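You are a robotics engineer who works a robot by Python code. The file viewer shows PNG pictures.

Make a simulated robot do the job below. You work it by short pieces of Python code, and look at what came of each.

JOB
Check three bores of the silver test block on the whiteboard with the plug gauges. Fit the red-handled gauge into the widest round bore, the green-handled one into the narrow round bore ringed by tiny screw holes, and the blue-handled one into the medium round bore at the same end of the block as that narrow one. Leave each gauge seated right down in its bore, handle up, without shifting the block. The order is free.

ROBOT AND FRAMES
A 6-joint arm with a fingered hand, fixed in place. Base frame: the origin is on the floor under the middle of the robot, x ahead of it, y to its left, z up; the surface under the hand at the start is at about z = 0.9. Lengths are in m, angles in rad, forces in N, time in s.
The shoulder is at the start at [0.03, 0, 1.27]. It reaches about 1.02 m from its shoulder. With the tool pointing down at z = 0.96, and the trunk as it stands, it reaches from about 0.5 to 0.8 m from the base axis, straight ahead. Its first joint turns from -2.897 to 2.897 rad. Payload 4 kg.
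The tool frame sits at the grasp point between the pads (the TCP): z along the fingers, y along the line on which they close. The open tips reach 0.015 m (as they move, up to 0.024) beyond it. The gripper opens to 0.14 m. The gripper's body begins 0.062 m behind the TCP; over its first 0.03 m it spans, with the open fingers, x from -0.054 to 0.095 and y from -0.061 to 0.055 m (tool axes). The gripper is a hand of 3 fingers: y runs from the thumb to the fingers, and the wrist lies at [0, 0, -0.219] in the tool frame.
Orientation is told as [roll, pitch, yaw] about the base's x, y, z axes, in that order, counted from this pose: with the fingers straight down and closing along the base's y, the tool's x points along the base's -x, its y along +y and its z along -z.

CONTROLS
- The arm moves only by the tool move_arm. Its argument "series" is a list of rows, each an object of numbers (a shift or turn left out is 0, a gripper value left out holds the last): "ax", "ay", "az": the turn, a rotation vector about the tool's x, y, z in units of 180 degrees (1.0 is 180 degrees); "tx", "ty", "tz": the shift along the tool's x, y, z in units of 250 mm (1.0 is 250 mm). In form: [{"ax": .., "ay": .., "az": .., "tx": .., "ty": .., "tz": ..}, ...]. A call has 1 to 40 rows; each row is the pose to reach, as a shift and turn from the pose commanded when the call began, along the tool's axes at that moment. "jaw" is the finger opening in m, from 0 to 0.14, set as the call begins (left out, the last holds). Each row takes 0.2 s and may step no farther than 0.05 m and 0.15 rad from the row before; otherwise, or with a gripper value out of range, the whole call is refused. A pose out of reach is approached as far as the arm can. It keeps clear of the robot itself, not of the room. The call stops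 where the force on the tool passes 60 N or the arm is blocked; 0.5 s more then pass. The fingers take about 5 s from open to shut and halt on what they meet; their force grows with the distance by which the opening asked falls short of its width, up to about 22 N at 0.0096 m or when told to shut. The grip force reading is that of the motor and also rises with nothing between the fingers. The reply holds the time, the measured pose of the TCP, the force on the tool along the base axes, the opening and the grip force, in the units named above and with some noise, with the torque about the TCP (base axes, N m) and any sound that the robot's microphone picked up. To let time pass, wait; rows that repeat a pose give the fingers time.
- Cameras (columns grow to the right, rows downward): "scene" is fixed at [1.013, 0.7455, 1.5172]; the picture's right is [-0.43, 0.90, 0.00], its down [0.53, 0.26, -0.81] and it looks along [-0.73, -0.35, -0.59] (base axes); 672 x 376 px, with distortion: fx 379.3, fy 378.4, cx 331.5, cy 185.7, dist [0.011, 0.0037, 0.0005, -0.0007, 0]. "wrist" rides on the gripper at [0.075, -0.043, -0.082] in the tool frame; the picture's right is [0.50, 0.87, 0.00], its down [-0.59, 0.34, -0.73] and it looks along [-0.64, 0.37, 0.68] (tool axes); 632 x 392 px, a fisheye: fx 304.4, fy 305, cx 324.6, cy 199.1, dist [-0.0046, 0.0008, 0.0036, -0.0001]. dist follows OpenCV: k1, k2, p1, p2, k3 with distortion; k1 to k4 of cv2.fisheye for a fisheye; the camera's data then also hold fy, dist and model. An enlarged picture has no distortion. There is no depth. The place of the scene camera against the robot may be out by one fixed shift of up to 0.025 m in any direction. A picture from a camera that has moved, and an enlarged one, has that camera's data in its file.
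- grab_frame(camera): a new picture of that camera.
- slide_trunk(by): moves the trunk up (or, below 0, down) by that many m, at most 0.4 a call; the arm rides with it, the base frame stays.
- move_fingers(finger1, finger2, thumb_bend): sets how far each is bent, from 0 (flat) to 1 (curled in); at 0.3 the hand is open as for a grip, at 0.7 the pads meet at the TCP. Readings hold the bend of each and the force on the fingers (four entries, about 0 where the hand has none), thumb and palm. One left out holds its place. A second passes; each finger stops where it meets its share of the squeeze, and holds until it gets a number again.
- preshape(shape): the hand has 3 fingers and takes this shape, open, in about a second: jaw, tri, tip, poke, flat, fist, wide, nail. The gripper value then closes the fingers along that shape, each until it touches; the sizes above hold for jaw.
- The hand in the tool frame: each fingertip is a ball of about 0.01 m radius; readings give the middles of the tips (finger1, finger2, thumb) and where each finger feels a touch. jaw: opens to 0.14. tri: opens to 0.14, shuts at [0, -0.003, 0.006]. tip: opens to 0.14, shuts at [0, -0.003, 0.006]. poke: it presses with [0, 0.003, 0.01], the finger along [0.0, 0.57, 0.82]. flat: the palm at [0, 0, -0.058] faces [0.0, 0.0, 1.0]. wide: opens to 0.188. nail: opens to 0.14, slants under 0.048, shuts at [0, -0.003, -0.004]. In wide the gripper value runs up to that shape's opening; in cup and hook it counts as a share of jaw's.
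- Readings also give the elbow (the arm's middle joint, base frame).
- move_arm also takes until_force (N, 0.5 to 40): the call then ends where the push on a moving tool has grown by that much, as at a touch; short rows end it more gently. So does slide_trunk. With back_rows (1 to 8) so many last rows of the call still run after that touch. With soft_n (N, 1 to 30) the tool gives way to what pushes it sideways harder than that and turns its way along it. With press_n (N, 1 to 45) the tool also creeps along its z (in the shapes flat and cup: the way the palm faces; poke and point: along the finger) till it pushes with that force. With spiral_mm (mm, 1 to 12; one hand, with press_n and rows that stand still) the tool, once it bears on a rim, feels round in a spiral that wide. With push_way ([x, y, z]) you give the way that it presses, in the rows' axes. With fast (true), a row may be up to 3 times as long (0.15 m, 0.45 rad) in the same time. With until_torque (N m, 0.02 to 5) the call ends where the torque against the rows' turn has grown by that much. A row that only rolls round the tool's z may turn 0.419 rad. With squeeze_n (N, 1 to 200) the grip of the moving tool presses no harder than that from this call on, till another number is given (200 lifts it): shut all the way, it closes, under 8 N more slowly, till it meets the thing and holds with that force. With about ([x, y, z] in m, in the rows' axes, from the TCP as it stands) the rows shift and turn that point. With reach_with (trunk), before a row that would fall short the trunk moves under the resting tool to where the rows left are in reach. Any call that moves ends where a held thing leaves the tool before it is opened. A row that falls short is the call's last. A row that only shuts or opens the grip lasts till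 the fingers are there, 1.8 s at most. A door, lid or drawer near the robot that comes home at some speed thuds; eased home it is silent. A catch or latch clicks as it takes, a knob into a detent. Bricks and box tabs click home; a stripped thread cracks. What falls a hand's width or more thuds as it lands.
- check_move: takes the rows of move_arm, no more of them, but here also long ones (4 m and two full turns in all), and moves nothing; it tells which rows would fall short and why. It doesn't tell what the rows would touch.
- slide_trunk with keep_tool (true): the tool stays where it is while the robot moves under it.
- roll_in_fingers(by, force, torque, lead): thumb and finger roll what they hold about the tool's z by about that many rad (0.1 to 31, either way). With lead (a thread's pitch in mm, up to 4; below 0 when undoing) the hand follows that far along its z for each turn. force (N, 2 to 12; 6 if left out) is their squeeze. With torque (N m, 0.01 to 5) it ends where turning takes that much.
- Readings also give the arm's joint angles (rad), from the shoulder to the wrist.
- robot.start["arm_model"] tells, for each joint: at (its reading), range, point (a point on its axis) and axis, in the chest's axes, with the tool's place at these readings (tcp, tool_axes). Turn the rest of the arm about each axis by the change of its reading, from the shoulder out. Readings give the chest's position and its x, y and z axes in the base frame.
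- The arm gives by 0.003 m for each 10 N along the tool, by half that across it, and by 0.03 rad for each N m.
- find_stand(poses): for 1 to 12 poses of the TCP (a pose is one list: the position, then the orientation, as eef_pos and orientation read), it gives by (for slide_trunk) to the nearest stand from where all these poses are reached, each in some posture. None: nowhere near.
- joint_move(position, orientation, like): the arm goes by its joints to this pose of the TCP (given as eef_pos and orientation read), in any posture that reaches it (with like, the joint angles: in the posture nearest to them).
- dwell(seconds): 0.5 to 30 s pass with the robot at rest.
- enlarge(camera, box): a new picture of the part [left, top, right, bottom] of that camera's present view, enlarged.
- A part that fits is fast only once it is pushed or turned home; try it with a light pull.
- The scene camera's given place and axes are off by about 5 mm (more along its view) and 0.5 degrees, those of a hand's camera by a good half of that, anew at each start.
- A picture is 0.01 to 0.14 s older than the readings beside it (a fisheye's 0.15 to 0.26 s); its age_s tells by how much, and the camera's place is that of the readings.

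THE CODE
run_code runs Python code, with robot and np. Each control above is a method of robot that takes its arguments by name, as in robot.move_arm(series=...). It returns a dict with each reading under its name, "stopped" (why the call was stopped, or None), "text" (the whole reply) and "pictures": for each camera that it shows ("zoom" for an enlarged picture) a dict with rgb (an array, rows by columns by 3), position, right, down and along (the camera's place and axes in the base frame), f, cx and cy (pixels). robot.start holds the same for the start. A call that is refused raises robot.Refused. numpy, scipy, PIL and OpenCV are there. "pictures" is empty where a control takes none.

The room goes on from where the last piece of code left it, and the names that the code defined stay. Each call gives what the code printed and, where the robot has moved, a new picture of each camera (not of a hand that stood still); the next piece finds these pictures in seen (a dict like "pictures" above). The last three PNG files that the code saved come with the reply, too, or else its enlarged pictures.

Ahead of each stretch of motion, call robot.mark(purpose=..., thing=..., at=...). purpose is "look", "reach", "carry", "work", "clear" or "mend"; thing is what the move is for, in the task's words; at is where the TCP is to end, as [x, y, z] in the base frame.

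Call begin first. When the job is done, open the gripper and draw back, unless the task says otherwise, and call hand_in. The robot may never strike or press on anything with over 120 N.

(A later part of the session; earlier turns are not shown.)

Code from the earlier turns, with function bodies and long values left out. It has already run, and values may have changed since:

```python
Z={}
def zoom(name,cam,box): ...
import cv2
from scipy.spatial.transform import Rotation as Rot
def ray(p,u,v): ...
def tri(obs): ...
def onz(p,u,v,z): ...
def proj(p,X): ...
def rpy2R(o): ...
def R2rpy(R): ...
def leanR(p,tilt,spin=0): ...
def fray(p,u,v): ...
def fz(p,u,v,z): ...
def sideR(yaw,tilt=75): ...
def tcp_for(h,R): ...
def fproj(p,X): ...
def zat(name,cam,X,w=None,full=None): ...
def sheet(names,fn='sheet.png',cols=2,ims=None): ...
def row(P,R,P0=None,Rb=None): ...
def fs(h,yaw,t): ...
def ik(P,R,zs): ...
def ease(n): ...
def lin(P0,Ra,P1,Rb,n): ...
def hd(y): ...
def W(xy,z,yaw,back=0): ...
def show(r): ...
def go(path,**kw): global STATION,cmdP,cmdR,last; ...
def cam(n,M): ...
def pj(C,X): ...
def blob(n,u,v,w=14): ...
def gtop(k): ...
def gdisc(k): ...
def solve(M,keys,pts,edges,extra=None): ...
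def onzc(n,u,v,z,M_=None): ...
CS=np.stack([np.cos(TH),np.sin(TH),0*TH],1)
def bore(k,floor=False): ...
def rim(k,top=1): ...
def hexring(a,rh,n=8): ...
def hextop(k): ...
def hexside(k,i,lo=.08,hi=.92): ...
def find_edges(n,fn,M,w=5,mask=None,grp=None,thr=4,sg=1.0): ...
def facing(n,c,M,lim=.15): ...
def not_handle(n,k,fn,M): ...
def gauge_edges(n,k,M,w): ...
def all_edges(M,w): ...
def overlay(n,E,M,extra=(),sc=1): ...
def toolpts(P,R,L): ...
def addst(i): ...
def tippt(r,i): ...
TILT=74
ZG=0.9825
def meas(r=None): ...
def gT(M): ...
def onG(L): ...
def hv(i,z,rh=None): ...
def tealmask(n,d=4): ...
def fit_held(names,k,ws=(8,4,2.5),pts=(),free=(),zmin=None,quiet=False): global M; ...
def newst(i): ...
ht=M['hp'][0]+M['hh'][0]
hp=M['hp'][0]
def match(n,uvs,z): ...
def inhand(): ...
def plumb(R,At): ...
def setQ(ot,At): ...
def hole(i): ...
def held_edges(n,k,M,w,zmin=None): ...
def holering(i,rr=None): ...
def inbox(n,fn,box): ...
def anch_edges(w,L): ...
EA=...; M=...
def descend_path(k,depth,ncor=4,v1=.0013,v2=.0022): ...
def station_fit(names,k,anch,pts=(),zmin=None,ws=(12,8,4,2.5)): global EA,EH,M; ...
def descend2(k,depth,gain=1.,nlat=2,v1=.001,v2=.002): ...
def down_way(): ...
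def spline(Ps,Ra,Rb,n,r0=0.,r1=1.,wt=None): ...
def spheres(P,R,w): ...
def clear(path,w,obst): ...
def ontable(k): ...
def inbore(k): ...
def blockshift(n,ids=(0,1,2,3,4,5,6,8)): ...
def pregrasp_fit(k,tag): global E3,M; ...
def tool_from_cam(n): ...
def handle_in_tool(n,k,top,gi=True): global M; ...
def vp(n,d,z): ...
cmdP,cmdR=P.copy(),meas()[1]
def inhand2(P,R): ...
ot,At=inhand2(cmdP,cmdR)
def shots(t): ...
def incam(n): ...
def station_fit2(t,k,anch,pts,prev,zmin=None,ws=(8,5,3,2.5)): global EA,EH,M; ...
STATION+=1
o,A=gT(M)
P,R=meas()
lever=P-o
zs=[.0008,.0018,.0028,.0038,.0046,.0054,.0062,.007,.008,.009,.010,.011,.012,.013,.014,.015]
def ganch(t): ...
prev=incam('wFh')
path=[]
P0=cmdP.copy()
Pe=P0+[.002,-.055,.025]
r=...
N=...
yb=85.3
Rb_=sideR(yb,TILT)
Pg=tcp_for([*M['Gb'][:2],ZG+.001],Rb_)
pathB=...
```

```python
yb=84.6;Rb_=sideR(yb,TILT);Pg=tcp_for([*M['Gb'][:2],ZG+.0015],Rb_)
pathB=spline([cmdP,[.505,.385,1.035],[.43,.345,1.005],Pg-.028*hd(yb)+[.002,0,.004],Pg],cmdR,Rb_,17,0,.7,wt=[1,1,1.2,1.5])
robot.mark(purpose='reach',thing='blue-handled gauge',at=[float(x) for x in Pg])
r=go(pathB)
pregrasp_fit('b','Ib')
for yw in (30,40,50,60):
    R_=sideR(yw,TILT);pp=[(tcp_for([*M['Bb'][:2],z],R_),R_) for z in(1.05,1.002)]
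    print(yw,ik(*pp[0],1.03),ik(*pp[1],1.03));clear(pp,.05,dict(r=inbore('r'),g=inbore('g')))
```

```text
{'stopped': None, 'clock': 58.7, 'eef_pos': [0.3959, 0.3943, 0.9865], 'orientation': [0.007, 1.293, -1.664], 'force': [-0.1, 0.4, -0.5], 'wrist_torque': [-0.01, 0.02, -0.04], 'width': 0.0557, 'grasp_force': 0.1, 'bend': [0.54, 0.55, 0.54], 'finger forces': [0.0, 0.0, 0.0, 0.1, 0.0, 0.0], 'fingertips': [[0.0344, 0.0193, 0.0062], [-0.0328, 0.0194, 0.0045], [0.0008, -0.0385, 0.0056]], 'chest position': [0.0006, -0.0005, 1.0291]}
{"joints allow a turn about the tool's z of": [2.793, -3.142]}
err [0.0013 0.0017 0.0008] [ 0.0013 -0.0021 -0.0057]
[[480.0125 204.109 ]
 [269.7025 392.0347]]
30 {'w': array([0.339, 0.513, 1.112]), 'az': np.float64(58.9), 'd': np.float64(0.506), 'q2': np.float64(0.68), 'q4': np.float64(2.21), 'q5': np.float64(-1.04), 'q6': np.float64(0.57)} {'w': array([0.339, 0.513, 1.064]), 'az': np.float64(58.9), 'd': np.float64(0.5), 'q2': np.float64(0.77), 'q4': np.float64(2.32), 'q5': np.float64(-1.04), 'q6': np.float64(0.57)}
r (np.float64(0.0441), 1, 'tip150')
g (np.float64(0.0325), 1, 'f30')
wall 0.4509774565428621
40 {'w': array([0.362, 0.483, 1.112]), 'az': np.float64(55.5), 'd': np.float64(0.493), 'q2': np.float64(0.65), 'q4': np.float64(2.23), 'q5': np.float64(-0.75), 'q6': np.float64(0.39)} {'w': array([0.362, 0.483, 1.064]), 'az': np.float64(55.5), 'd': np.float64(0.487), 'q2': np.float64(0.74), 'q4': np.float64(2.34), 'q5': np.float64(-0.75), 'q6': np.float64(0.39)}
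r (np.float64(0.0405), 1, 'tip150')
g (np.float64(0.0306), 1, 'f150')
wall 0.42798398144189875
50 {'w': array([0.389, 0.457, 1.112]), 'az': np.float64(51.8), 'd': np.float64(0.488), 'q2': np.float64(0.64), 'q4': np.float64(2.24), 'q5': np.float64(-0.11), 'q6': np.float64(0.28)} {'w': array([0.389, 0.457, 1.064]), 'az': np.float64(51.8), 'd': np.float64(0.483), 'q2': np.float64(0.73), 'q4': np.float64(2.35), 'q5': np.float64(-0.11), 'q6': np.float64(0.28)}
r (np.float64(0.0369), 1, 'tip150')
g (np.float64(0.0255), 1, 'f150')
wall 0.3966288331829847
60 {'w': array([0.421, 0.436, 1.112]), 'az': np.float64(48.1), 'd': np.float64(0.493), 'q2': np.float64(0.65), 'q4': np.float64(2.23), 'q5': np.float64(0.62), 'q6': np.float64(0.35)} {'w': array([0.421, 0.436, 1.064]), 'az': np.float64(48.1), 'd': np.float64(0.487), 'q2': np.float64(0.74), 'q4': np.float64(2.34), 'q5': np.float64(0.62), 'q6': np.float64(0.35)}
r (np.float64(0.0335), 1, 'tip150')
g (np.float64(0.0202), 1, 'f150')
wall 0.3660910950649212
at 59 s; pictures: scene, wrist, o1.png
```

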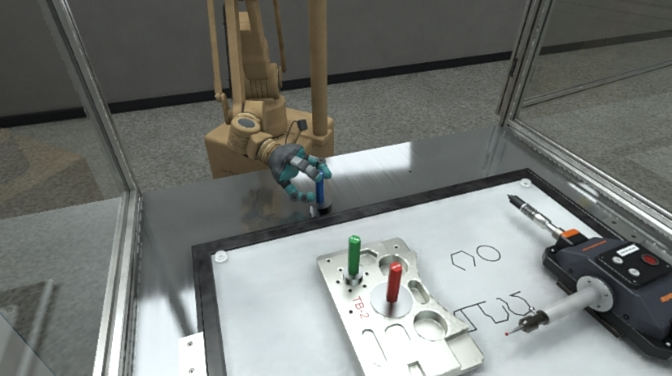

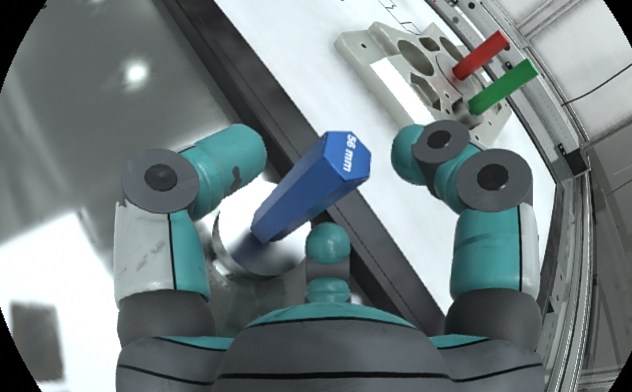

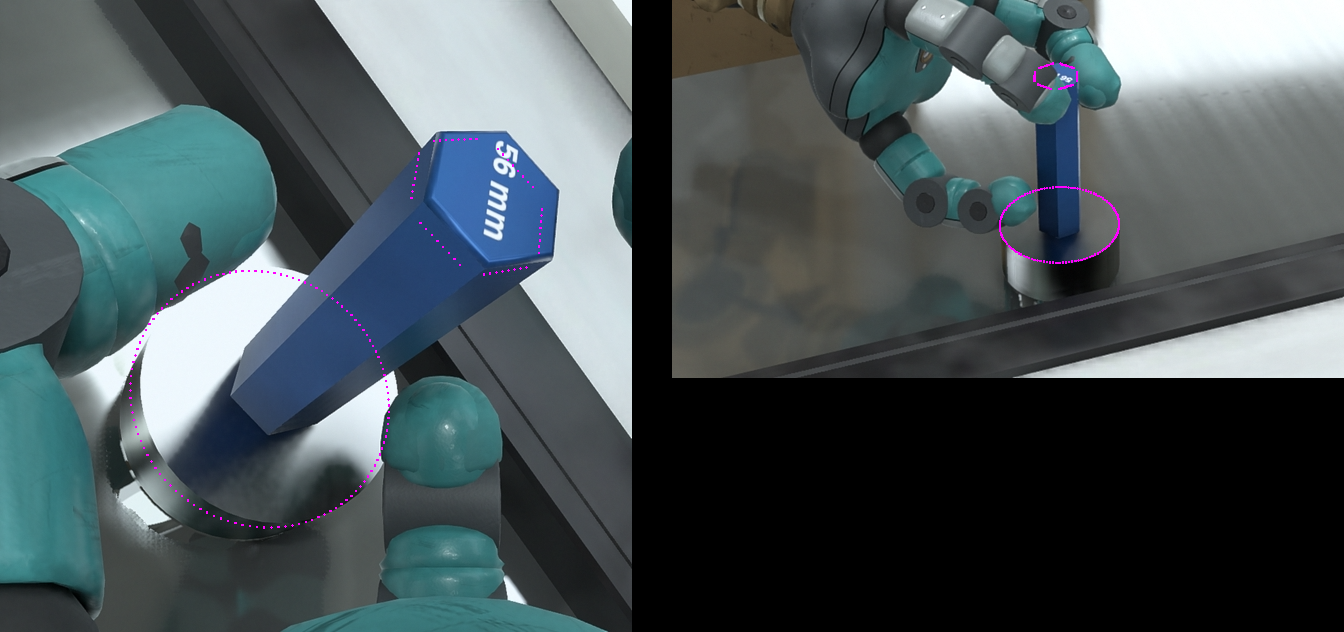

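```python
st='st%d'%Z['wIb']['st']
M,_,_=solve(M,[st],[('wIb',gtop('b'),np.array([493,197.]),.5),('wIb',gdisc('b'),np.array([279,389.]),1)],[])
P,R=handle_in_tool('wIb','b',None)
h=R.T@(np.r_[M['Gb'][:2],ZG]-P);dy=float(np.clip(h[1]+.0072,-.002,.002))*.7;print(dy)
d1=cmdR@np.array([0,dy,0])
r=go([(cmdP+d1+hd(yb)*a,cmdR) for a in(0,0,0,0,0,0,0,0)],jaw=0.0)
if r['stopped'] is None and r['grasp_force']>15 and .02<r['width']<.034 and min(r['finger forces'][:2])>5:
    robot.mark(purpose='carry',thing='blue-handled gauge',at=[float(x) for x in tcp_for([*M['Bb'][:2],ZG+.02],sideR(58,TILT))])
    r=go(lin(cmdP,cmdR,cmdP+[0,0,.07],cmdR,7))
    P,R=meas();g=gdisc('b')(M)+[0,0,.07]
    zat('wJb','wrist',g+[0,0,.035],w=220);zat('sJb','scene',g+[0,0,.025],w=112)
    M['Q']=np.array([*M['Gb'][:2],.969,0,0,M['Gb'][2]])
    print(pj(cam('wJb',M),onG([hv(i,ht) for i in range(6)]+[hv(i,hp) for i in range(6)])(M)).round().tolist(),pj(cam('sJb',M),onG([[0,0,hp]])(M)))
    sheet(['wJb','sJb'])
```

```text
wIb handle in tool [-0.0012 -0.0058  0.0061] hex 22.706187222613305 tcp [0.3941 0.3929 0.9853]
0.0009519516430892393
{'stopped': None, 'clock': 60.7, 'eef_pos': [0.3957, 0.3953, 0.985], 'orientation': [0.007, 1.293, -1.662], 'force': [0.5, -0.3, -0.5], 'wrist_torque': [-0.01, 0.03, 0.0], 'width': 0.0264, 'grasp_force': 22.5, 'bend': [0.72, 0.72, 0.61], 'finger forces': [10.7, 9.0, 0.1, 0.0, 19.2, 0.0], 'fingertips': [[0.0147, 0.0099, 0.0035], [-0.0145, 0.0085, 0.0032], [-0.0002, -0.0248, 0.0053]], 'chest position': [0.0009, -0.0004, 1.0291]}
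{'mean force': [0.03, 0.04, 0.02], 'touch': [[0.0155, 0.0014, 0.0029], [-0.0138, 0.0, 0.0043], [0.0003, -0.0177, 0.0051]], "joints allow a turn about the tool's z of": [2.793, -3.142]}
err [ 0.0002  0.0028 -0.0007] [ 0.0013 -0.0021 -0.0037]
{'stopped': None, 'clock': 62.6, 'eef_pos': [0.3961, 0.3935, 1.0549], 'orientation': [0.01, 1.291, -1.657], 'force': [0.3, -0.9, -6.3], 'wrist_torque': [-0.01, -0.04, 0.0], 'width': 0.0274, 'grasp_force': 22.3, 'bend': [0.73, 0.74, 0.61], 'finger forces': [16.5, 11.3, 0.0, 0.1, 26.8, 0.0], 'fingertips': [[0.0124, 0.0073, 0.0028], [-0.0119, 0.007, 0.0009], [0.0002, -0.0267, 0.0044]], 'chest position': [0.001, -0.0002, 1.0291]}
{'touch': [[0.0133, -0.0009, 0.0033], [-0.0114, -0.0008, 0.0037], [0.0003, -0.0189, 0.0038]], "joints allow a turn about the tool's z of": [2.793, -3.142]}
err [ 0.0006  0.001  -0.0008] [-0.0008 -0.0027 -0.0016]
[[559.0, 185.0], [506.0, 123.0], [437.0, 122.0], [422.0, 190.0], [482.0, 259.0], [551.0, 252.0], [328.0, 375.0], [295.0, 338.0], [246.0, 344.0], [231.0, 391.0], [268.0, 431.0], [316.0, 421.0]] [[374.5347 197.7746]]
at 63 s; pictures: scene, wrist, sheet.png
```

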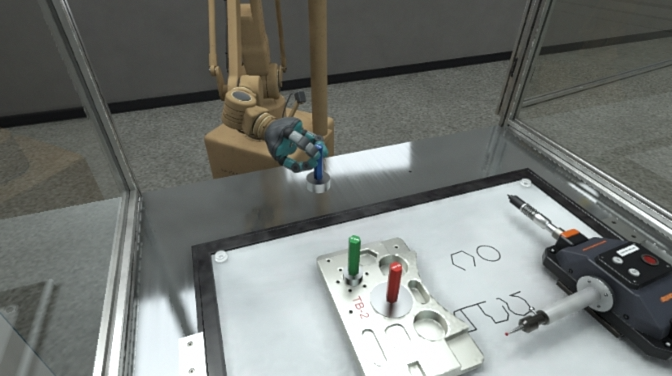

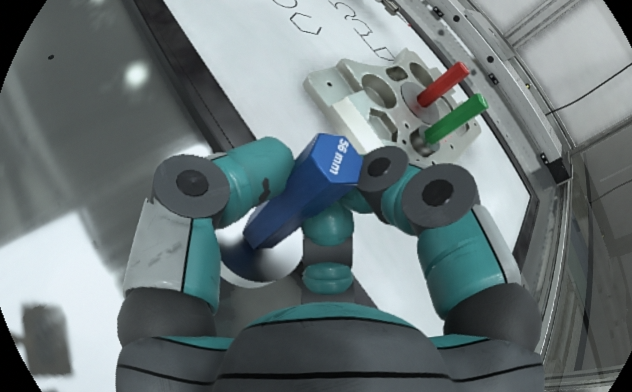

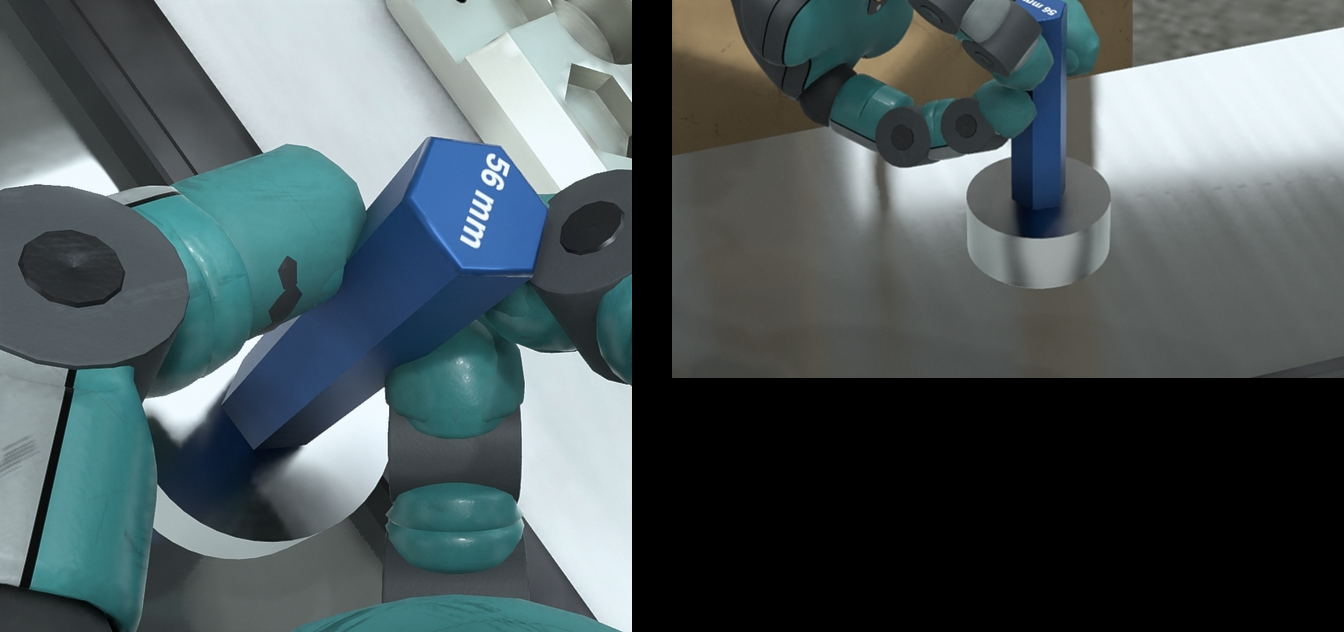

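```python
pts=vp('wJb',{0:(547,210),1:(501,147),2:(429,137),3:(407,198),4:(460,271),5:(533,275)},ht)+vp('wJb',{3:(222,403),4:(254,449),5:(306,445)},hp)+[('sJb',onG([0,0,hp]),np.array([366.5,197.]),1)]
EH=fit_held(['wJb','sJb'],'b',pts=pts,free=[newst(STATION)],ws=(5,3,2.5))
P,R=tool_from_cam('wJb');o,A=gT(M);print(P,'bottom in tool',R.T@(o-P),'axis',R.T@A[:,2])
prev=incam('wJb')
cmdP,cmdR=P.copy(),meas()[1];ot,At=inhand2(cmdP,cmdR)
Rt=plumb(sideR(58,TILT),At);Pt=np.r_[M['Bb'][:2],M['zb']+.004]-Rt@ot
n=15;rv=Rot.from_matrix(cmdR.T@Rt).as_rotvec();path=[]
for i,u in enumerate(ease(n)):
    v=min(1,(i+1)/(n-3));v=v*v*(3-2*v)
    path.append((np.r_[cmdP[:2]+(Pt-cmdP)[:2]*u,cmdP[2]+(Pt[2]-cmdP[2])*u**6],cmdR@Rot.from_rotvec(rv*v).as_matrix()))
clear(path,.03,dict(r=inbore('r'),g=inbore('g')))
print(ik(Pt,Rt,1.03))
print(robot.check_move(series=[row(*p) for p in path+[(Pt-[0,0,.03],Rt),(Pt-.06*hd(58)+[0,0,.04],Rt),(Pt-.12*hd(62)+[0,0,.12],Rt)]])['text'])
sheet(None,'o1.png',ims=[overlay(n,EH,M) for n in('wJb','sJb')])
```

```text
Q [ 0.3877  0.3941  0.9684 -0.0216 -0.0047  0.2788] tilt deg [-1.2368 -0.2709] sd [0.0005 0.0003 0.0004 0.0016 0.0015 0.0061]
st23 [-0.0002 -0.0002  0.0001 -0.      0.0001 -0.0001]
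[0.3962 0.393  1.0548] bottom in tool [-0.083  -0.0089  0.0241] axis [ 0.9667 -0.0034 -0.2561]
r (np.float64(0.0419), 14, 'tip30')
g (np.float64(0.0289), 14, 'f150')
wall 0.22693847488993651
{'w': array([0.418, 0.44 , 1.089]), 'az': np.float64(48.6), 'd': np.float64(0.491), 'q2': np.float64(0.7), 'q4': np.float64(2.29), 'q5': np.float64(0.56), 'q6': np.float64(0.31)}
every row is in reach
fingertips at the last pose, as now bent (base frame): [[0.482, 0.516, 1.165], [0.478, 0.51, 1.141], [0.454, 0.533, 1.152]]
at 63 s; pictures: scene, wrist, o1.png
```

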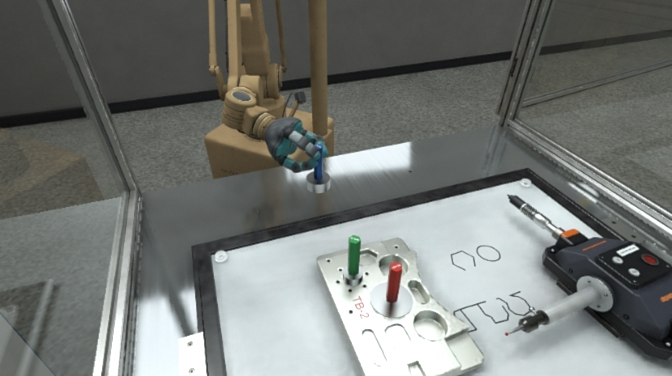

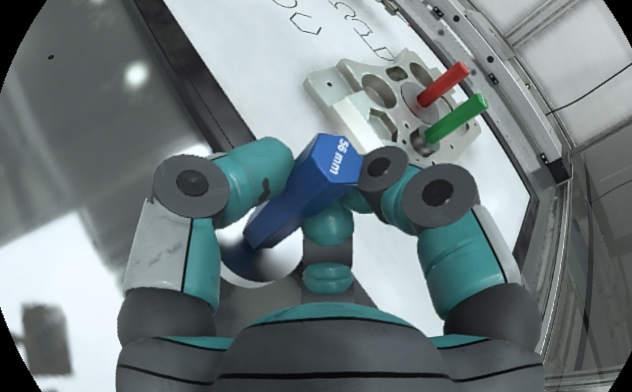

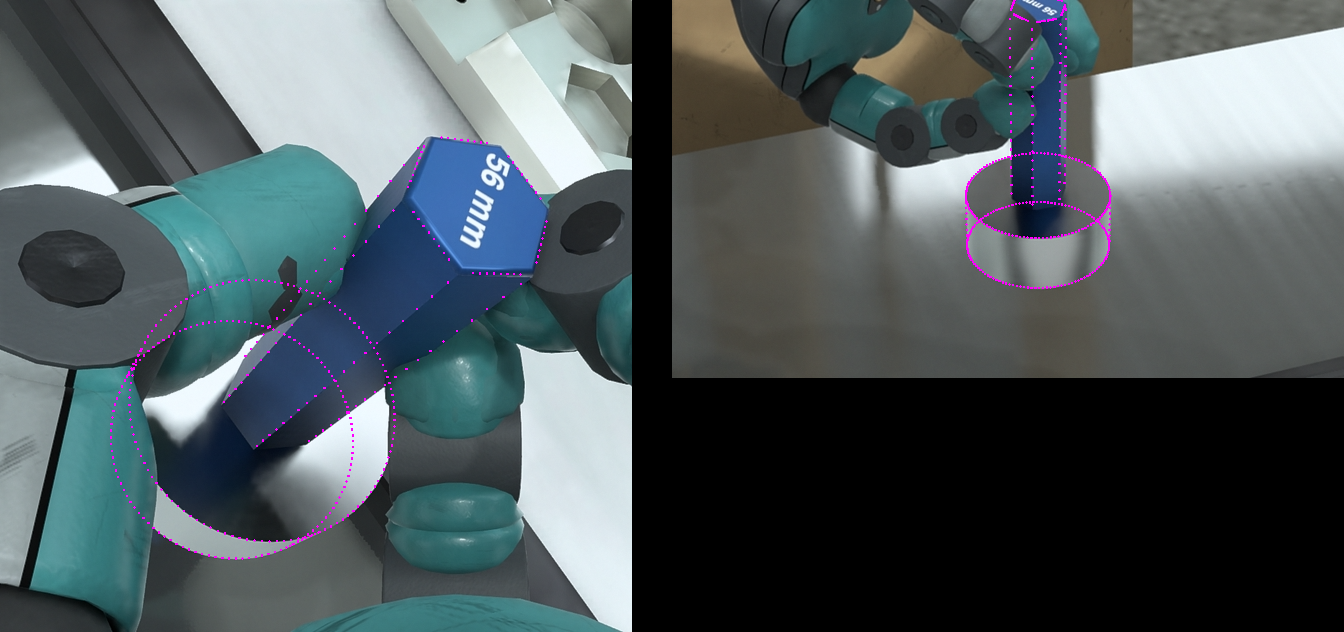

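```python
path2=[(P_+[0,0,.002*u**6],R_) for (P_,R_),u in zip(path,ease(n))]+[(Pt+[0,0,.001],Rt),(Pt,Rt)]
r=go(path2)
setQ(ot,At);print('pred offset',M['Q'][:3]-np.r_[M['Bb'][:2],M['zb']])
def shots(t):
    o,A=gT(M)
    zat('w%sh'%t,'wrist',o+[0,0,.06],w=220);zat('w%sp'%t,'wrist',o+[-.01,-.015,0.005],w=130);zat('s%sp'%t,'scene',o+[0,0,.012],w=112);zat('s%sh'%t,'scene',o+[0,0,.06],w=140);zat('w%sb'%t,'wrist',[.59,.59,.943],w=130)
shots('K');AL=[bore(k) for k in 'gbr']+[holering(i) for i in range(9)]
sheet(None,'o1.png',ims=[overlay(n_,[],M,AL) for n_ in('wKp','wKb','sKp','sKh')])
```

```text
{'stopped': None, 'clock': 66.5, 'eef_pos': [0.5311, 0.6224, 1.0309], 'orientation': [-0.026, 1.307, -2.153], 'force': [0.6, 0.5, -4.9], 'wrist_torque': [-0.02, -0.05, 0.03], 'width': 0.0288, 'grasp_force': 21.9, 'bend': [0.73, 0.74, 0.6], 'finger forces': [17.3, 11.4, 0.0, 0.1, 28.0, 0.1], 'fingertips': [[0.0133, 0.0077, 0.0022], [-0.0128, 0.0071, 0.0013], [0.0002, -0.0267, 0.0044]], 'chest position': [0.0011, 0.0, 1.0291]}
{'touch': [[0.0142, 0.0009, 0.0034], [-0.0133, -0.0007, 0.0045], [-0.0007, -0.0187, 0.0037]], "joints allow a turn about the tool's z of": [1.92, -4.014]}
err [ 0.0009  0.0023 -0.0022] [-0.0027  0.005   0.0014]
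pred offset [0.0004 0.002  0.0019]
at 66 s; pictures: scene, wrist, o1.png
```

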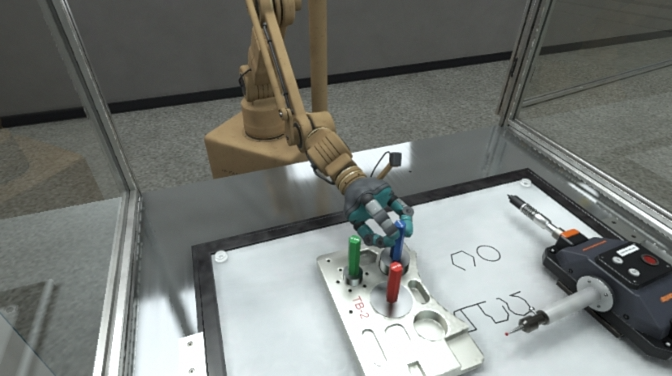

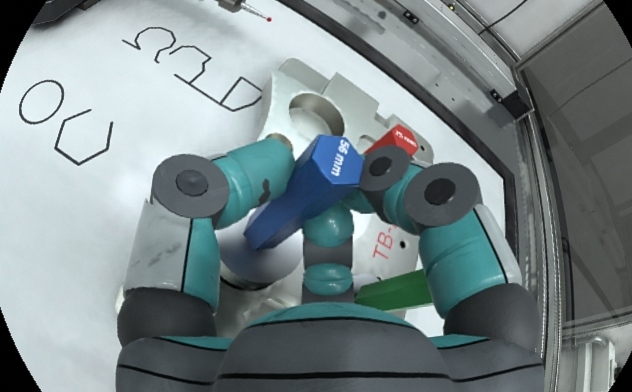

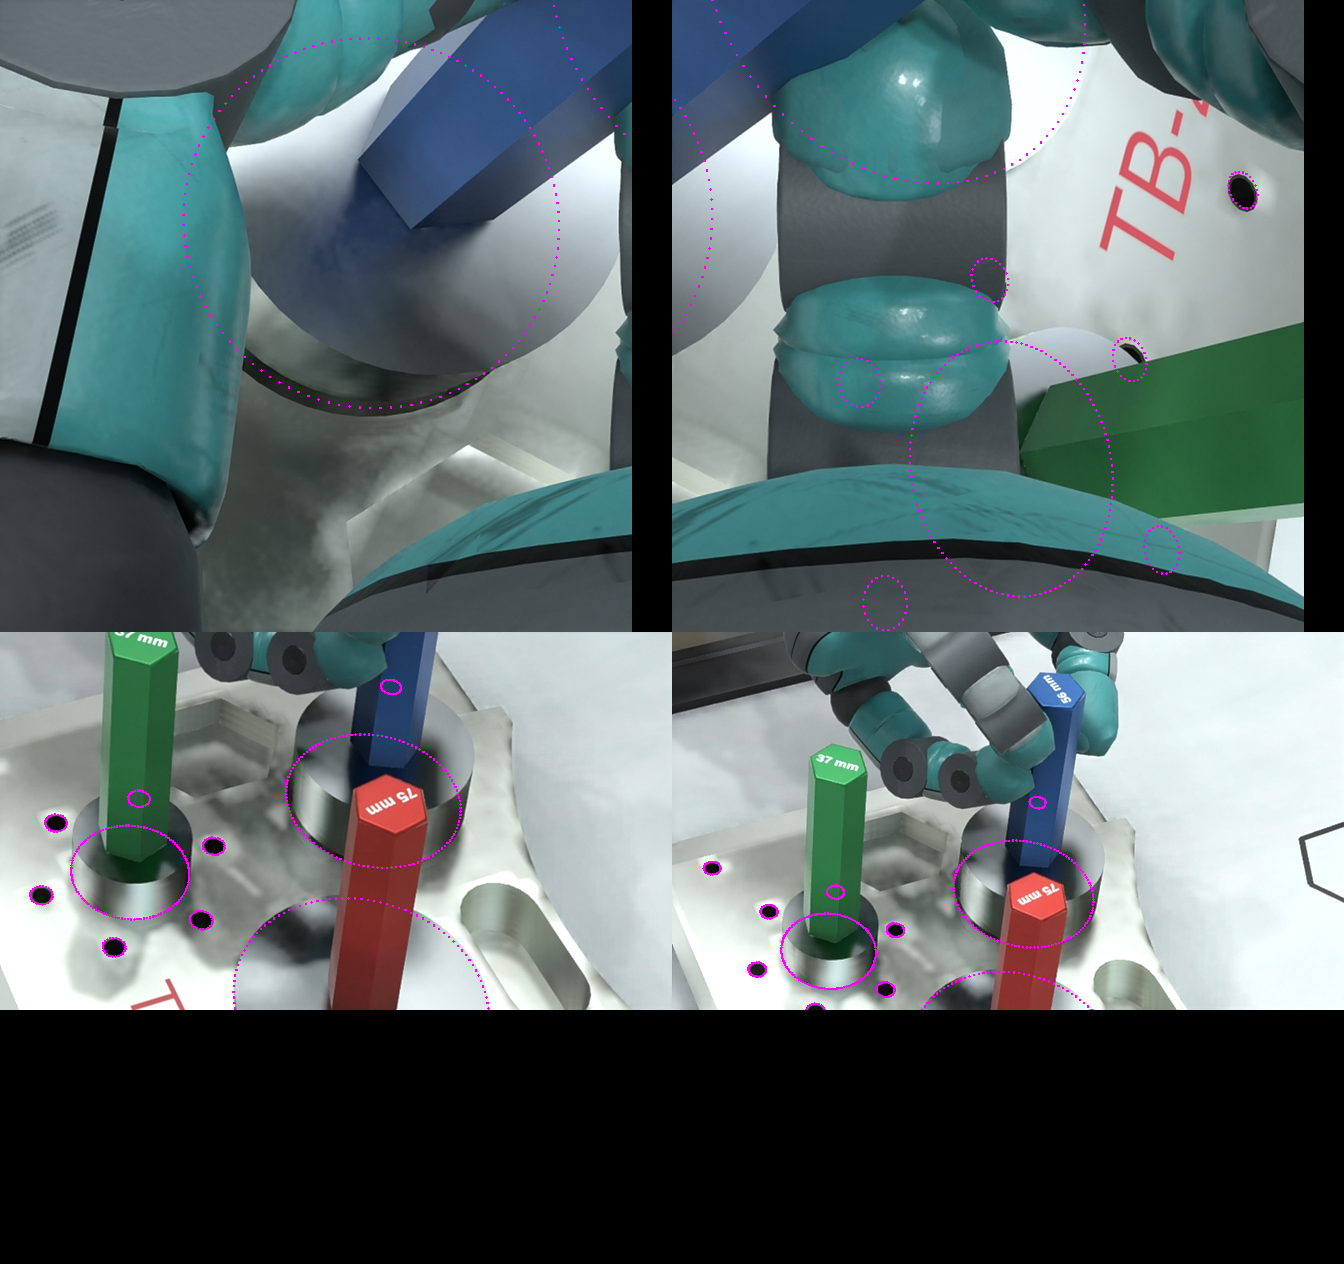

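```python
M['Bo']=np.r_[onzc('sB',483,314,M['zb'][0])[:2],.028]
for w in (8,4,2.5):
    M,_,_=solve(M,['Bo'],[],[find_edges(n_,bore('o'),M,w) for n_ in('sB','w0B','w1B')])
print(M['Bo'])
zat('wKo','wrist',np.r_[M['Bo'][:2],.943],w=110)
def banch(t):
    n_='w%so'%t;c=pj(cam(n_,M),np.r_[M['Bo'][:2],.943])[0]
    return [('w%sp'%t,bore('b'),(255,340,460,632)),('w%sb'%t,holering(8),None),(n_,bore('o'),(0,0,632,c[1]+40))]
station_fit2('K','b',banch('K'),[('wKb',hole(8),np.array([570.5,193.]),1),('wKp',lambda M:bore('b')(M)[int(np.argmax(pj(cam('wKp',M),bore('b')(M))[:,1]))] if False else BP,np.array([372,416.]),np.array([6,1.]))] if (BP:=bore('b')(M)[int(np.argmax(pj(cam('wKp',M),bore('b')(M))[:,1]))]) is not None else [],prev)
sheet(None,'o2.png',ims=[overlay(n_,EH+EA,M) for n_ in('wKo','sKh')])
```

```text
[0.6187 0.7225 0.028 ]
anchored [ 0.0005 -0.0004  0.0016  0.0002  0.001   0.0034]
wrist only offset mm [0.8872 1.3675 3.3799] tilt [-0.0558  0.0821] sd [0.0576 0.0367 0.1914]
both offset mm [1.2466 1.3205 2.5531] tilt [-0.0577 -0.0118] sd [0.0643 0.0353 0.0813]
[ 0.0006 -0.0002  0.0017  0.0007  0.0006  0.0033]
at 66 s; pictures: o1.png, o2.png
```

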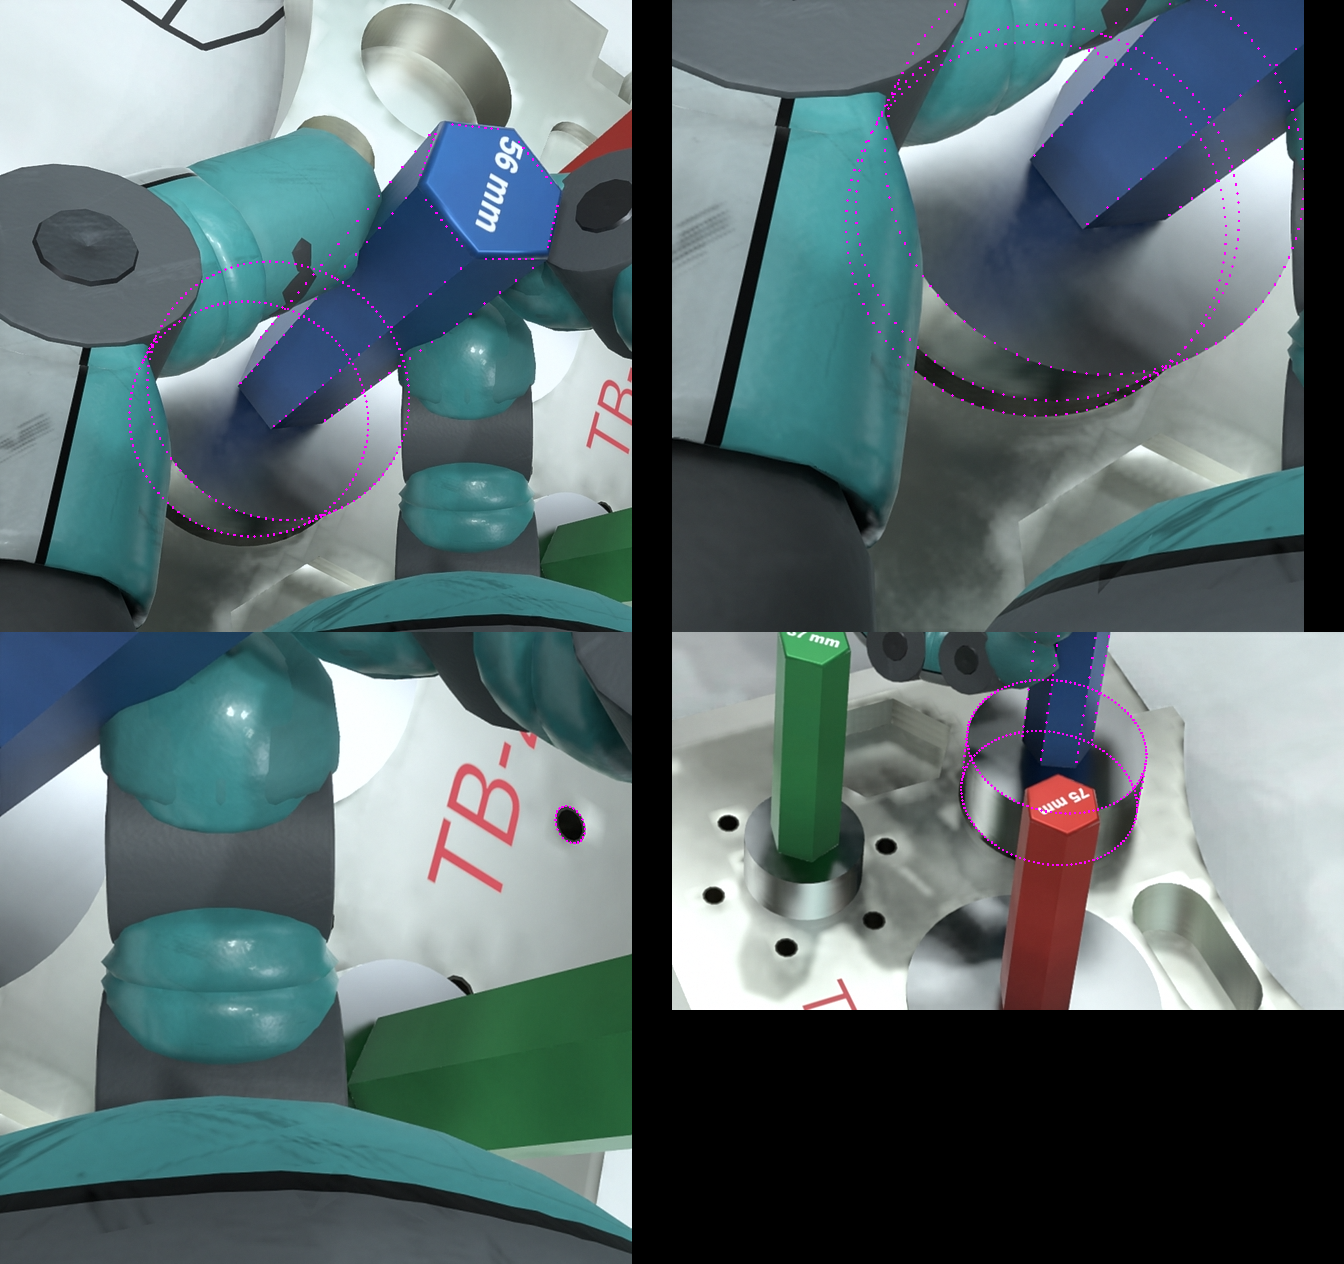

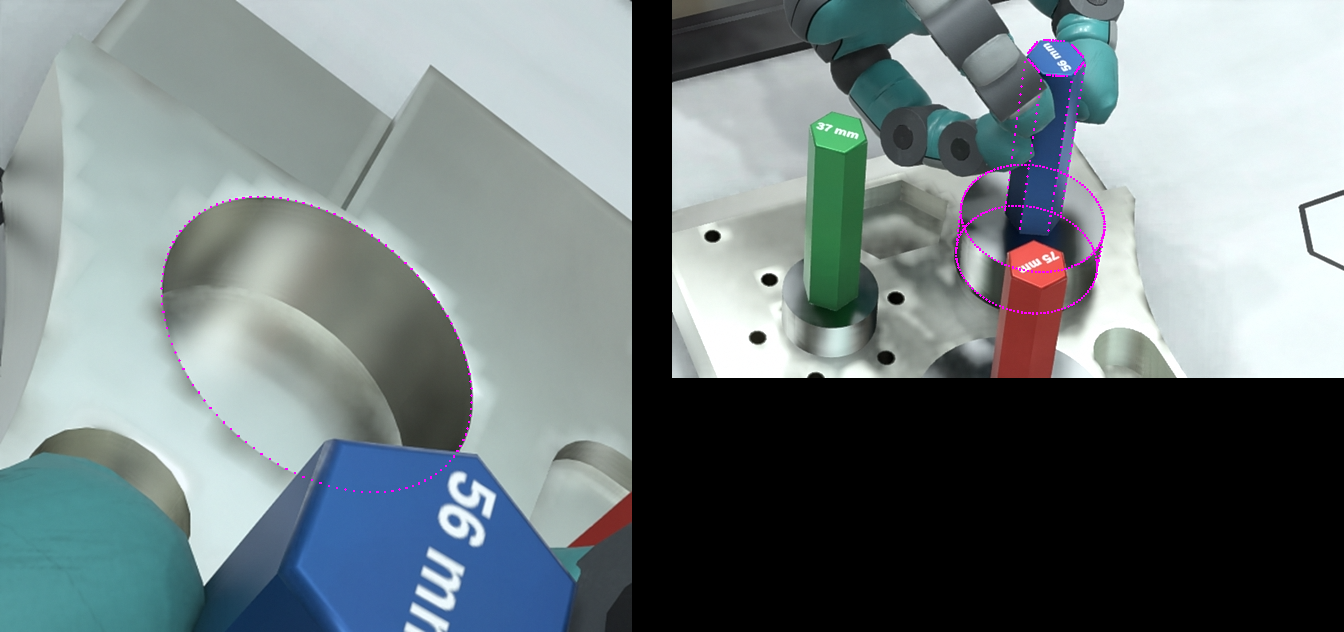

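```python
prev=incam('wKh');ot,At=inhand()
zs=[.0002,.0006,.0013,.002,.0027,.0034,.0041,.005,.006]+list(np.arange(.008,.0235,.002))+list(np.arange(.0235,.0301,.001))
path=[(cmdP+np.r_[-min(1,(i+1)/2)*np.array([.00105,.00115]),-z],cmdR) for i,z in enumerate(zs)]
robot.mark(purpose='work',thing='blue-handled gauge into the medium round bore',at=[float(x) for x in cmdP+[-.001,-.001,-.0255]])
r=go(path,until_force=7)
setQ(ot,At);print('pred offset',M['Q'][:3]+[0,0,.0007]-np.r_[M['Bb'][:2],M['zb']])
shots('L');zat('wLo','wrist',np.r_[M['Bo'][:2],.943],w=110)
station_fit2('L','b',banch('L'),[],prev,zmin=M['zb'][0]);blockshift('sLp',(1,3,4,5,6))
```

```text
{'stopped': "stopped in row 24: the force on the tool changed by as much as was asked; the commanded pose now lies on the row's line, as far along as the tool got", 'clock': 72.0, 'eef_pos': [0.5293, 0.6188, 1.0057], 'orientation': [-0.025, 1.306, -2.154], 'force': [-0.1, 2.1, -1.0], 'wrist_torque': [0.02, -0.04, -0.02], 'width': 0.0288, 'grasp_force': 21.8, 'bend': [0.73, 0.74, 0.6], 'finger forces': [15.9, 13.6, 0.0, 0.0, 28.2, 0.0], 'fingertips': [[0.0133, 0.0077, 0.0022], [-0.0128, 0.0071, 0.0013], [0.0002, -0.0267, 0.0044]], 'chest position': [0.0009, 0.0, 1.0291]}
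{'touch': [[0.0139, 0.0006, 0.0034], [-0.013, 0.0001, 0.0037], [0.0003, -0.0195, 0.004]], "joints allow a turn about the tool's z of": [1.92, -4.014], 'stopped in row 24': "the force on the tool changed by as much as was asked; the commanded pose now lies on the row's line, as far along as the tool got"}
err [ 0.0001 -0.0002  0.0021] [-0.0037  0.0053 -0.0006]
pred offset [-0.0006 -0.0024 -0.0227]
anchored [-0.0003 -0.0018  0.0011  0.0006 -0.0003  0.0003]
wrist only offset mm [ -0.847   -0.8042 -21.8595] tilt [-0.05    0.2081] sd [0.0651 0.0534 0.2215]
both offset mm [ -0.023   -0.096  -22.9769] tilt [-0.0297 -0.0043] sd [0.1662 0.068  0.1535]
[-0.001  -0.0019  0.0024  0.0021  0.0027 -0.0007]
1 [ 0.1 -0.5]; 3 [ 0.1 -0.3]; 4 [ 0.5 -0.6]; 5 [-0.3 -0.5]; 6 [ 0.  -0.6];
at 72 s; pictures: scene, wrist, o1.png
```

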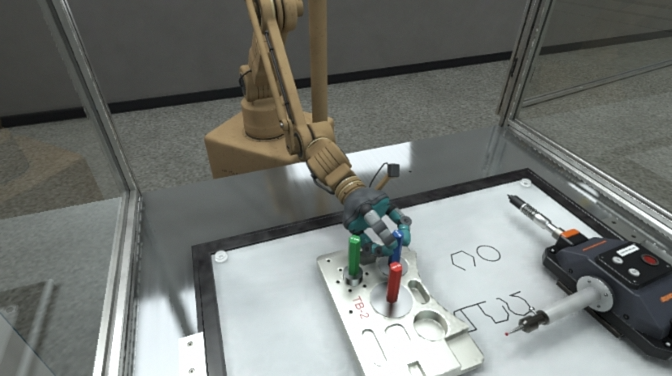

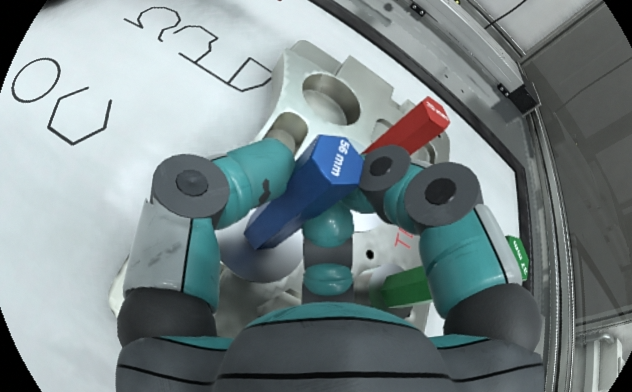

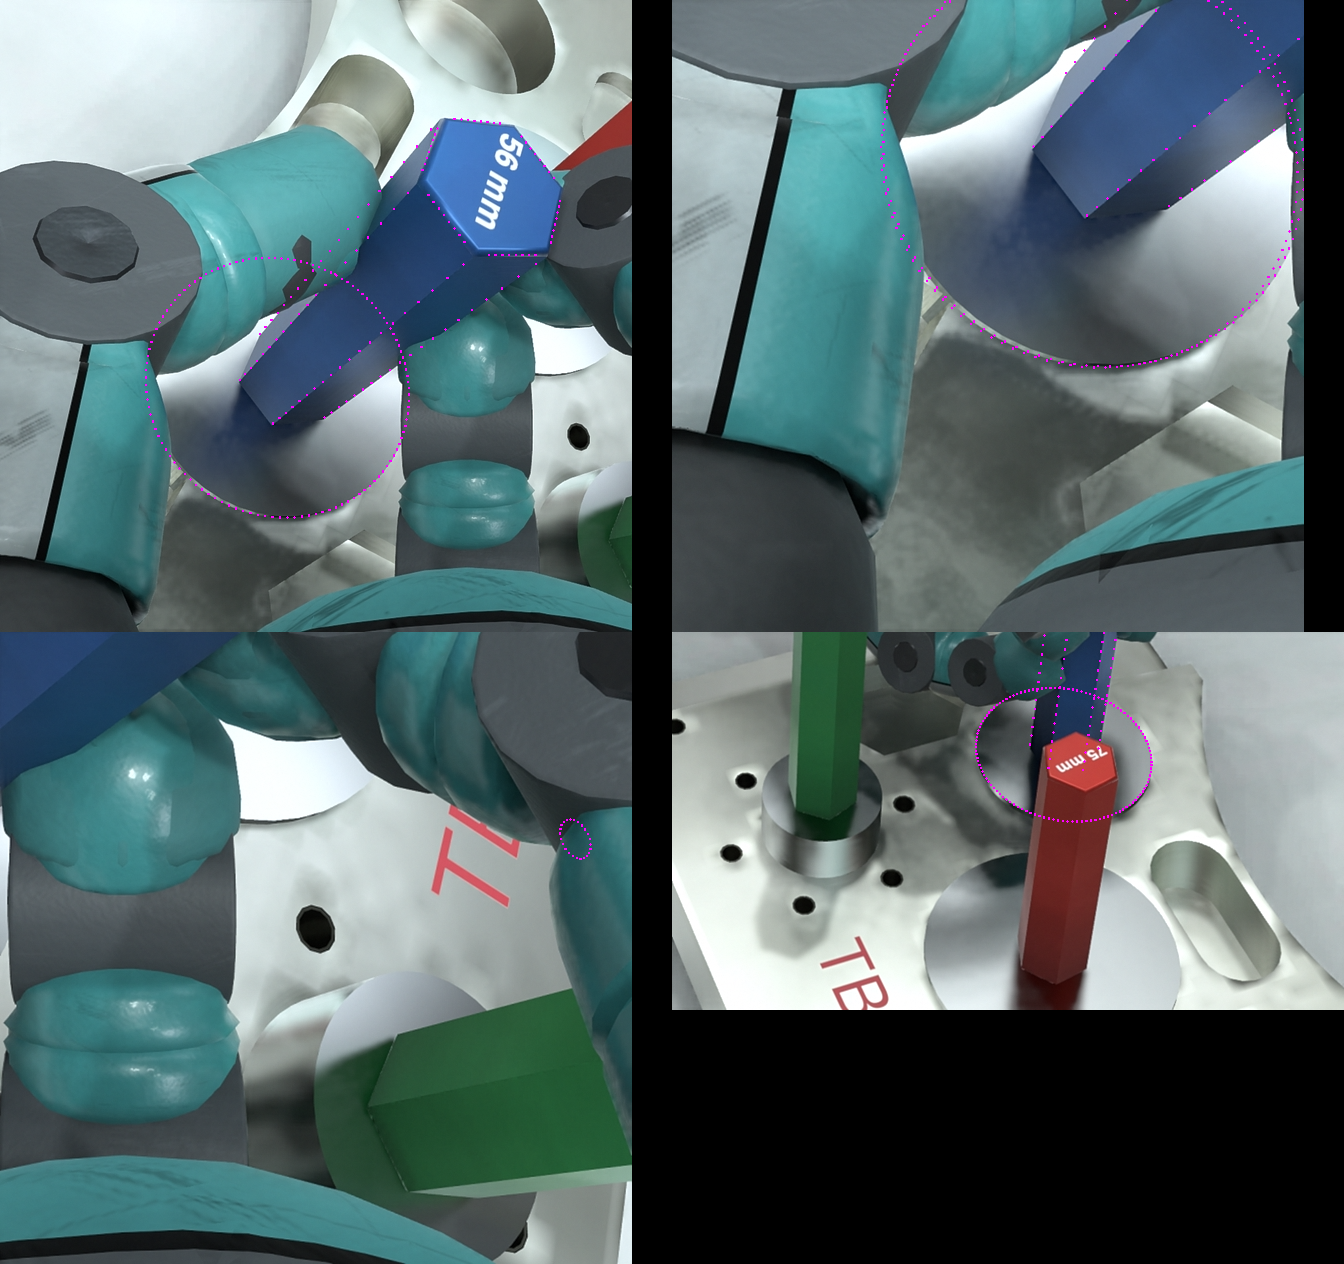

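```python
P0=cmdP.copy();Pe=P0-.13*hd(62)+[0,0,.14]
pathC=spline([P0,P0-.022*hd(58)+.001*hd(-32)+[0,0,.024],Pe],cmdR,cmdR,11)
clear([(P0,cmdR)]+pathC,.05,dict(r=inbore('r'),g=inbore('g'),b=inbore('b')))
ck=robot.check_move(series=[row(*p) for p in pathC])['text'];print(ck)
robot.mark(purpose='clear',thing='blue-handled gauge',at=[float(x) for x in Pe])
if ck.startswith('every'):
    r=go([(cmdP,cmdR)],jaw=0.05)
    if r['width']>.046 and r['stopped'] is None: r=go(pathC)
```

```text
r (np.float64(0.0329), 0, 'tip150')
g (np.float64(0.0188), 0, 'f150')
b (np.float64(0.0047), 1, 'tip270')
wall 0.33814987092579035
every row is in reach
fingertips at the last pose, as now bent (base frame): [[0.476, 0.505, 1.157], [0.471, 0.499, 1.132], [0.447, 0.522, 1.144]]
{'stopped': None, 'clock': 74.0, 'eef_pos': [0.5294, 0.6188, 1.0062], 'orientation': [-0.032, 1.305, -2.158], 'force': [1.2, -0.5, 0.2], 'wrist_torque': [0.0, 0.03, 0.01], 'width': 0.0511, 'grasp_force': 0.0, 'bend': [0.56, 0.56, 0.56], 'finger forces': [0.1, 0.1, 0.1, 0.1, 0.0, 0.1], 'fingertips': [[0.0313, 0.0183, 0.0047], [-0.0303, 0.0177, 0.0049], [-0.001, -0.0362, 0.0064]], 'chest position': [0.0008, -0.0003, 1.0291]}
{'mean force': [0.39, 0.13, -0.79], "joints allow a turn about the tool's z of": [1.92, -4.014]}
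err [0.0001 0.     0.0005] [0.0002 0.0021 0.0028]
{'stopped': None, 'clock': 76.7, 'eef_pos': [0.4678, 0.5059, 1.146], 'orientation': [-0.032, 1.303, -2.158], 'force': [-0.2, -1.0, 0.2], 'wrist_torque': [-0.03, -0.03, 0.04], 'width': 0.0503, 'grasp_force': 0.0, 'bend': [0.56, 0.56, 0.56], 'finger forces': [0.0, 0.0, 0.0, 0.0, 0.0, 0.0], 'fingertips': [[0.0297, 0.0178, 0.0052], [-0.0303, 0.0177, 0.0049], [-0.001, -0.0362, 0.0064]], 'chest position': [0.0009, -0.0001, 1.0291]}
{"joints allow a turn about the tool's z of": [2.094, -3.84]}
err [-0.0005  0.0019  0.0003] [-0.0015  0.0032  0.0028]
at 77 s; pictures: scene, wrist
```

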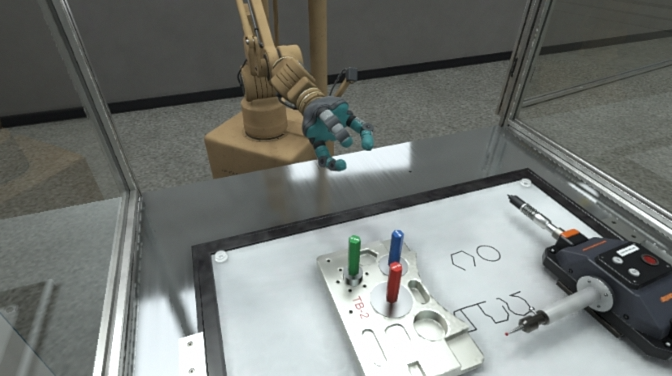

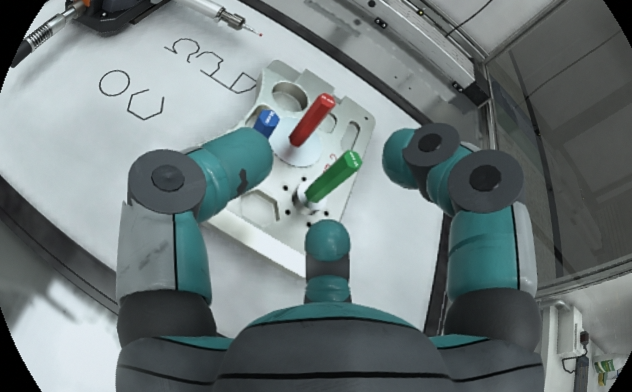

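```python
zat('sZ','scene',[.565,.615,.975],w=160);zat('sZ2','scene',[.575,.59,.945]);zat('wZ','wrist',[.57,.615,.975],w=130)
blockshift('sZ2',(0,1,3,4,5,6,8))
for k in 'rgb':
    N=dict(M);N['dz']=np.array([-M['D'+k][0]])
    fn=lambda N,k=k:np.r_[N['B'+k][:2],N['zb']+N['dz']+.025]+N['R'+k]*CS
    zat('sZ'+k,'scene',np.r_[M['B'+k][:2],.955])
    for w in(3,2):N,sd,_=solve(N,['dz'],[],[find_edges('sZ'+k,fn,N,w)])
    print(k,'depth in mm',-1e3*N['dz'],'bore',1e3*M['D'+k])
sheet(None,'o1.png',cols=1,ims=[cv2.resize(Z['sZ']['rgb'],None,fx=1.6,fy=1.6,interpolation=cv2.INTER_CUBIC),Z['wZ']['rgb']])
```

```text
0 [ 0.1 -0.5]; 1 [ 0.2 -0.4]; 3 [ 0.2 -0.4]; 4 [ 0.3 -0.4]; 5 [-0.2 -0.4]; 6 [ 0.1 -0.6]; 8 [ 0.3 -0. ]; 
r depth in mm [22.9087] bore [23.]
g depth in mm [7.722] bore [8.]
b depth in mm [23.0439] bore [23.]
at 77 s; pictures: o1.png
```

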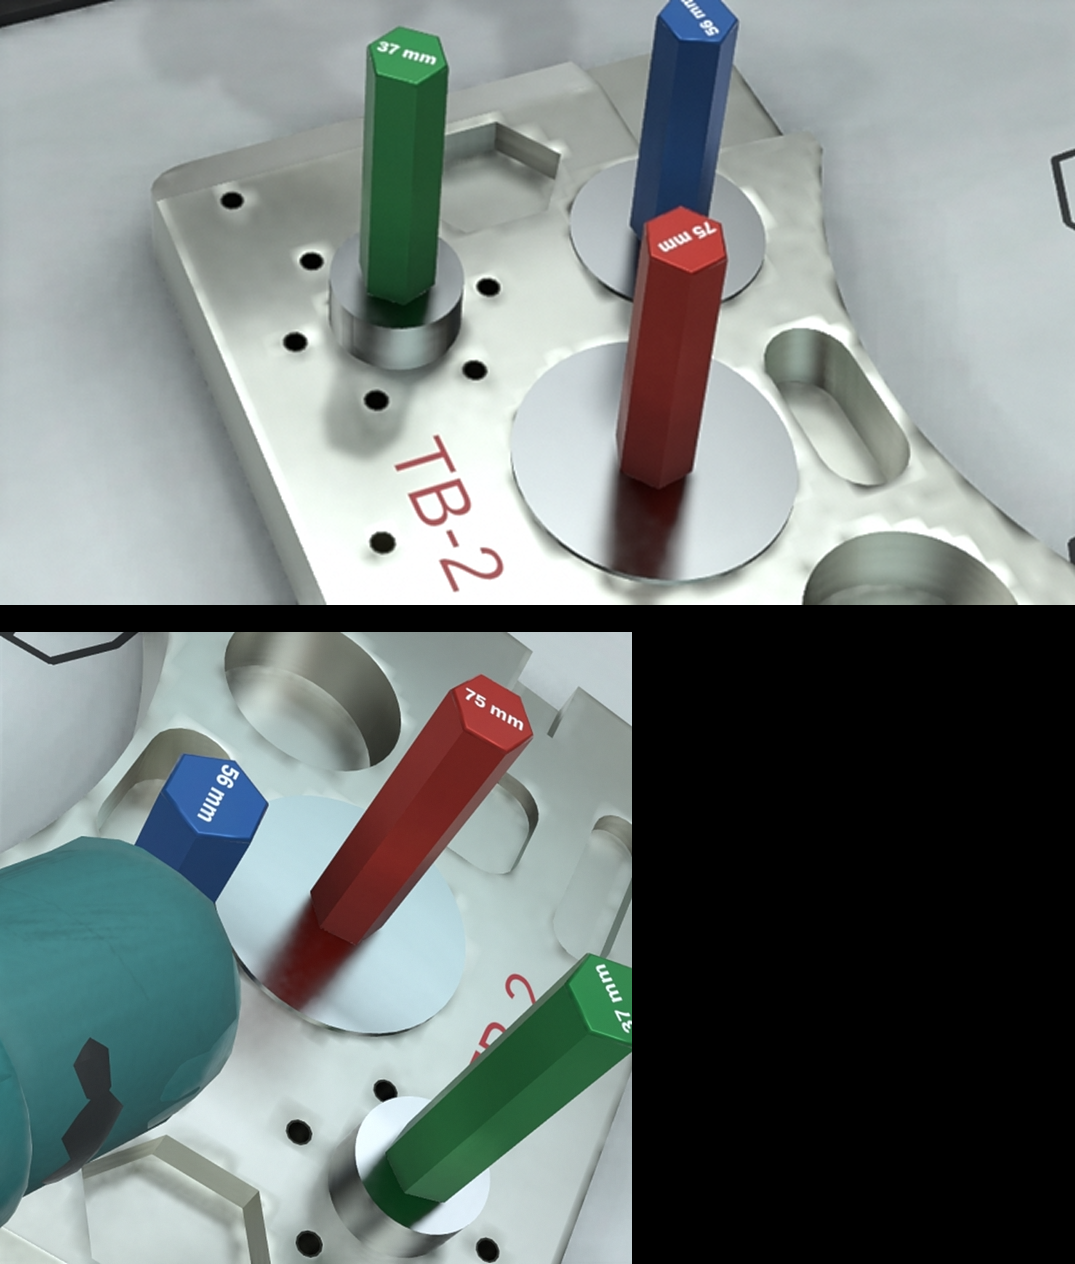

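Request:
hand_in()

```text
Handed in.
```

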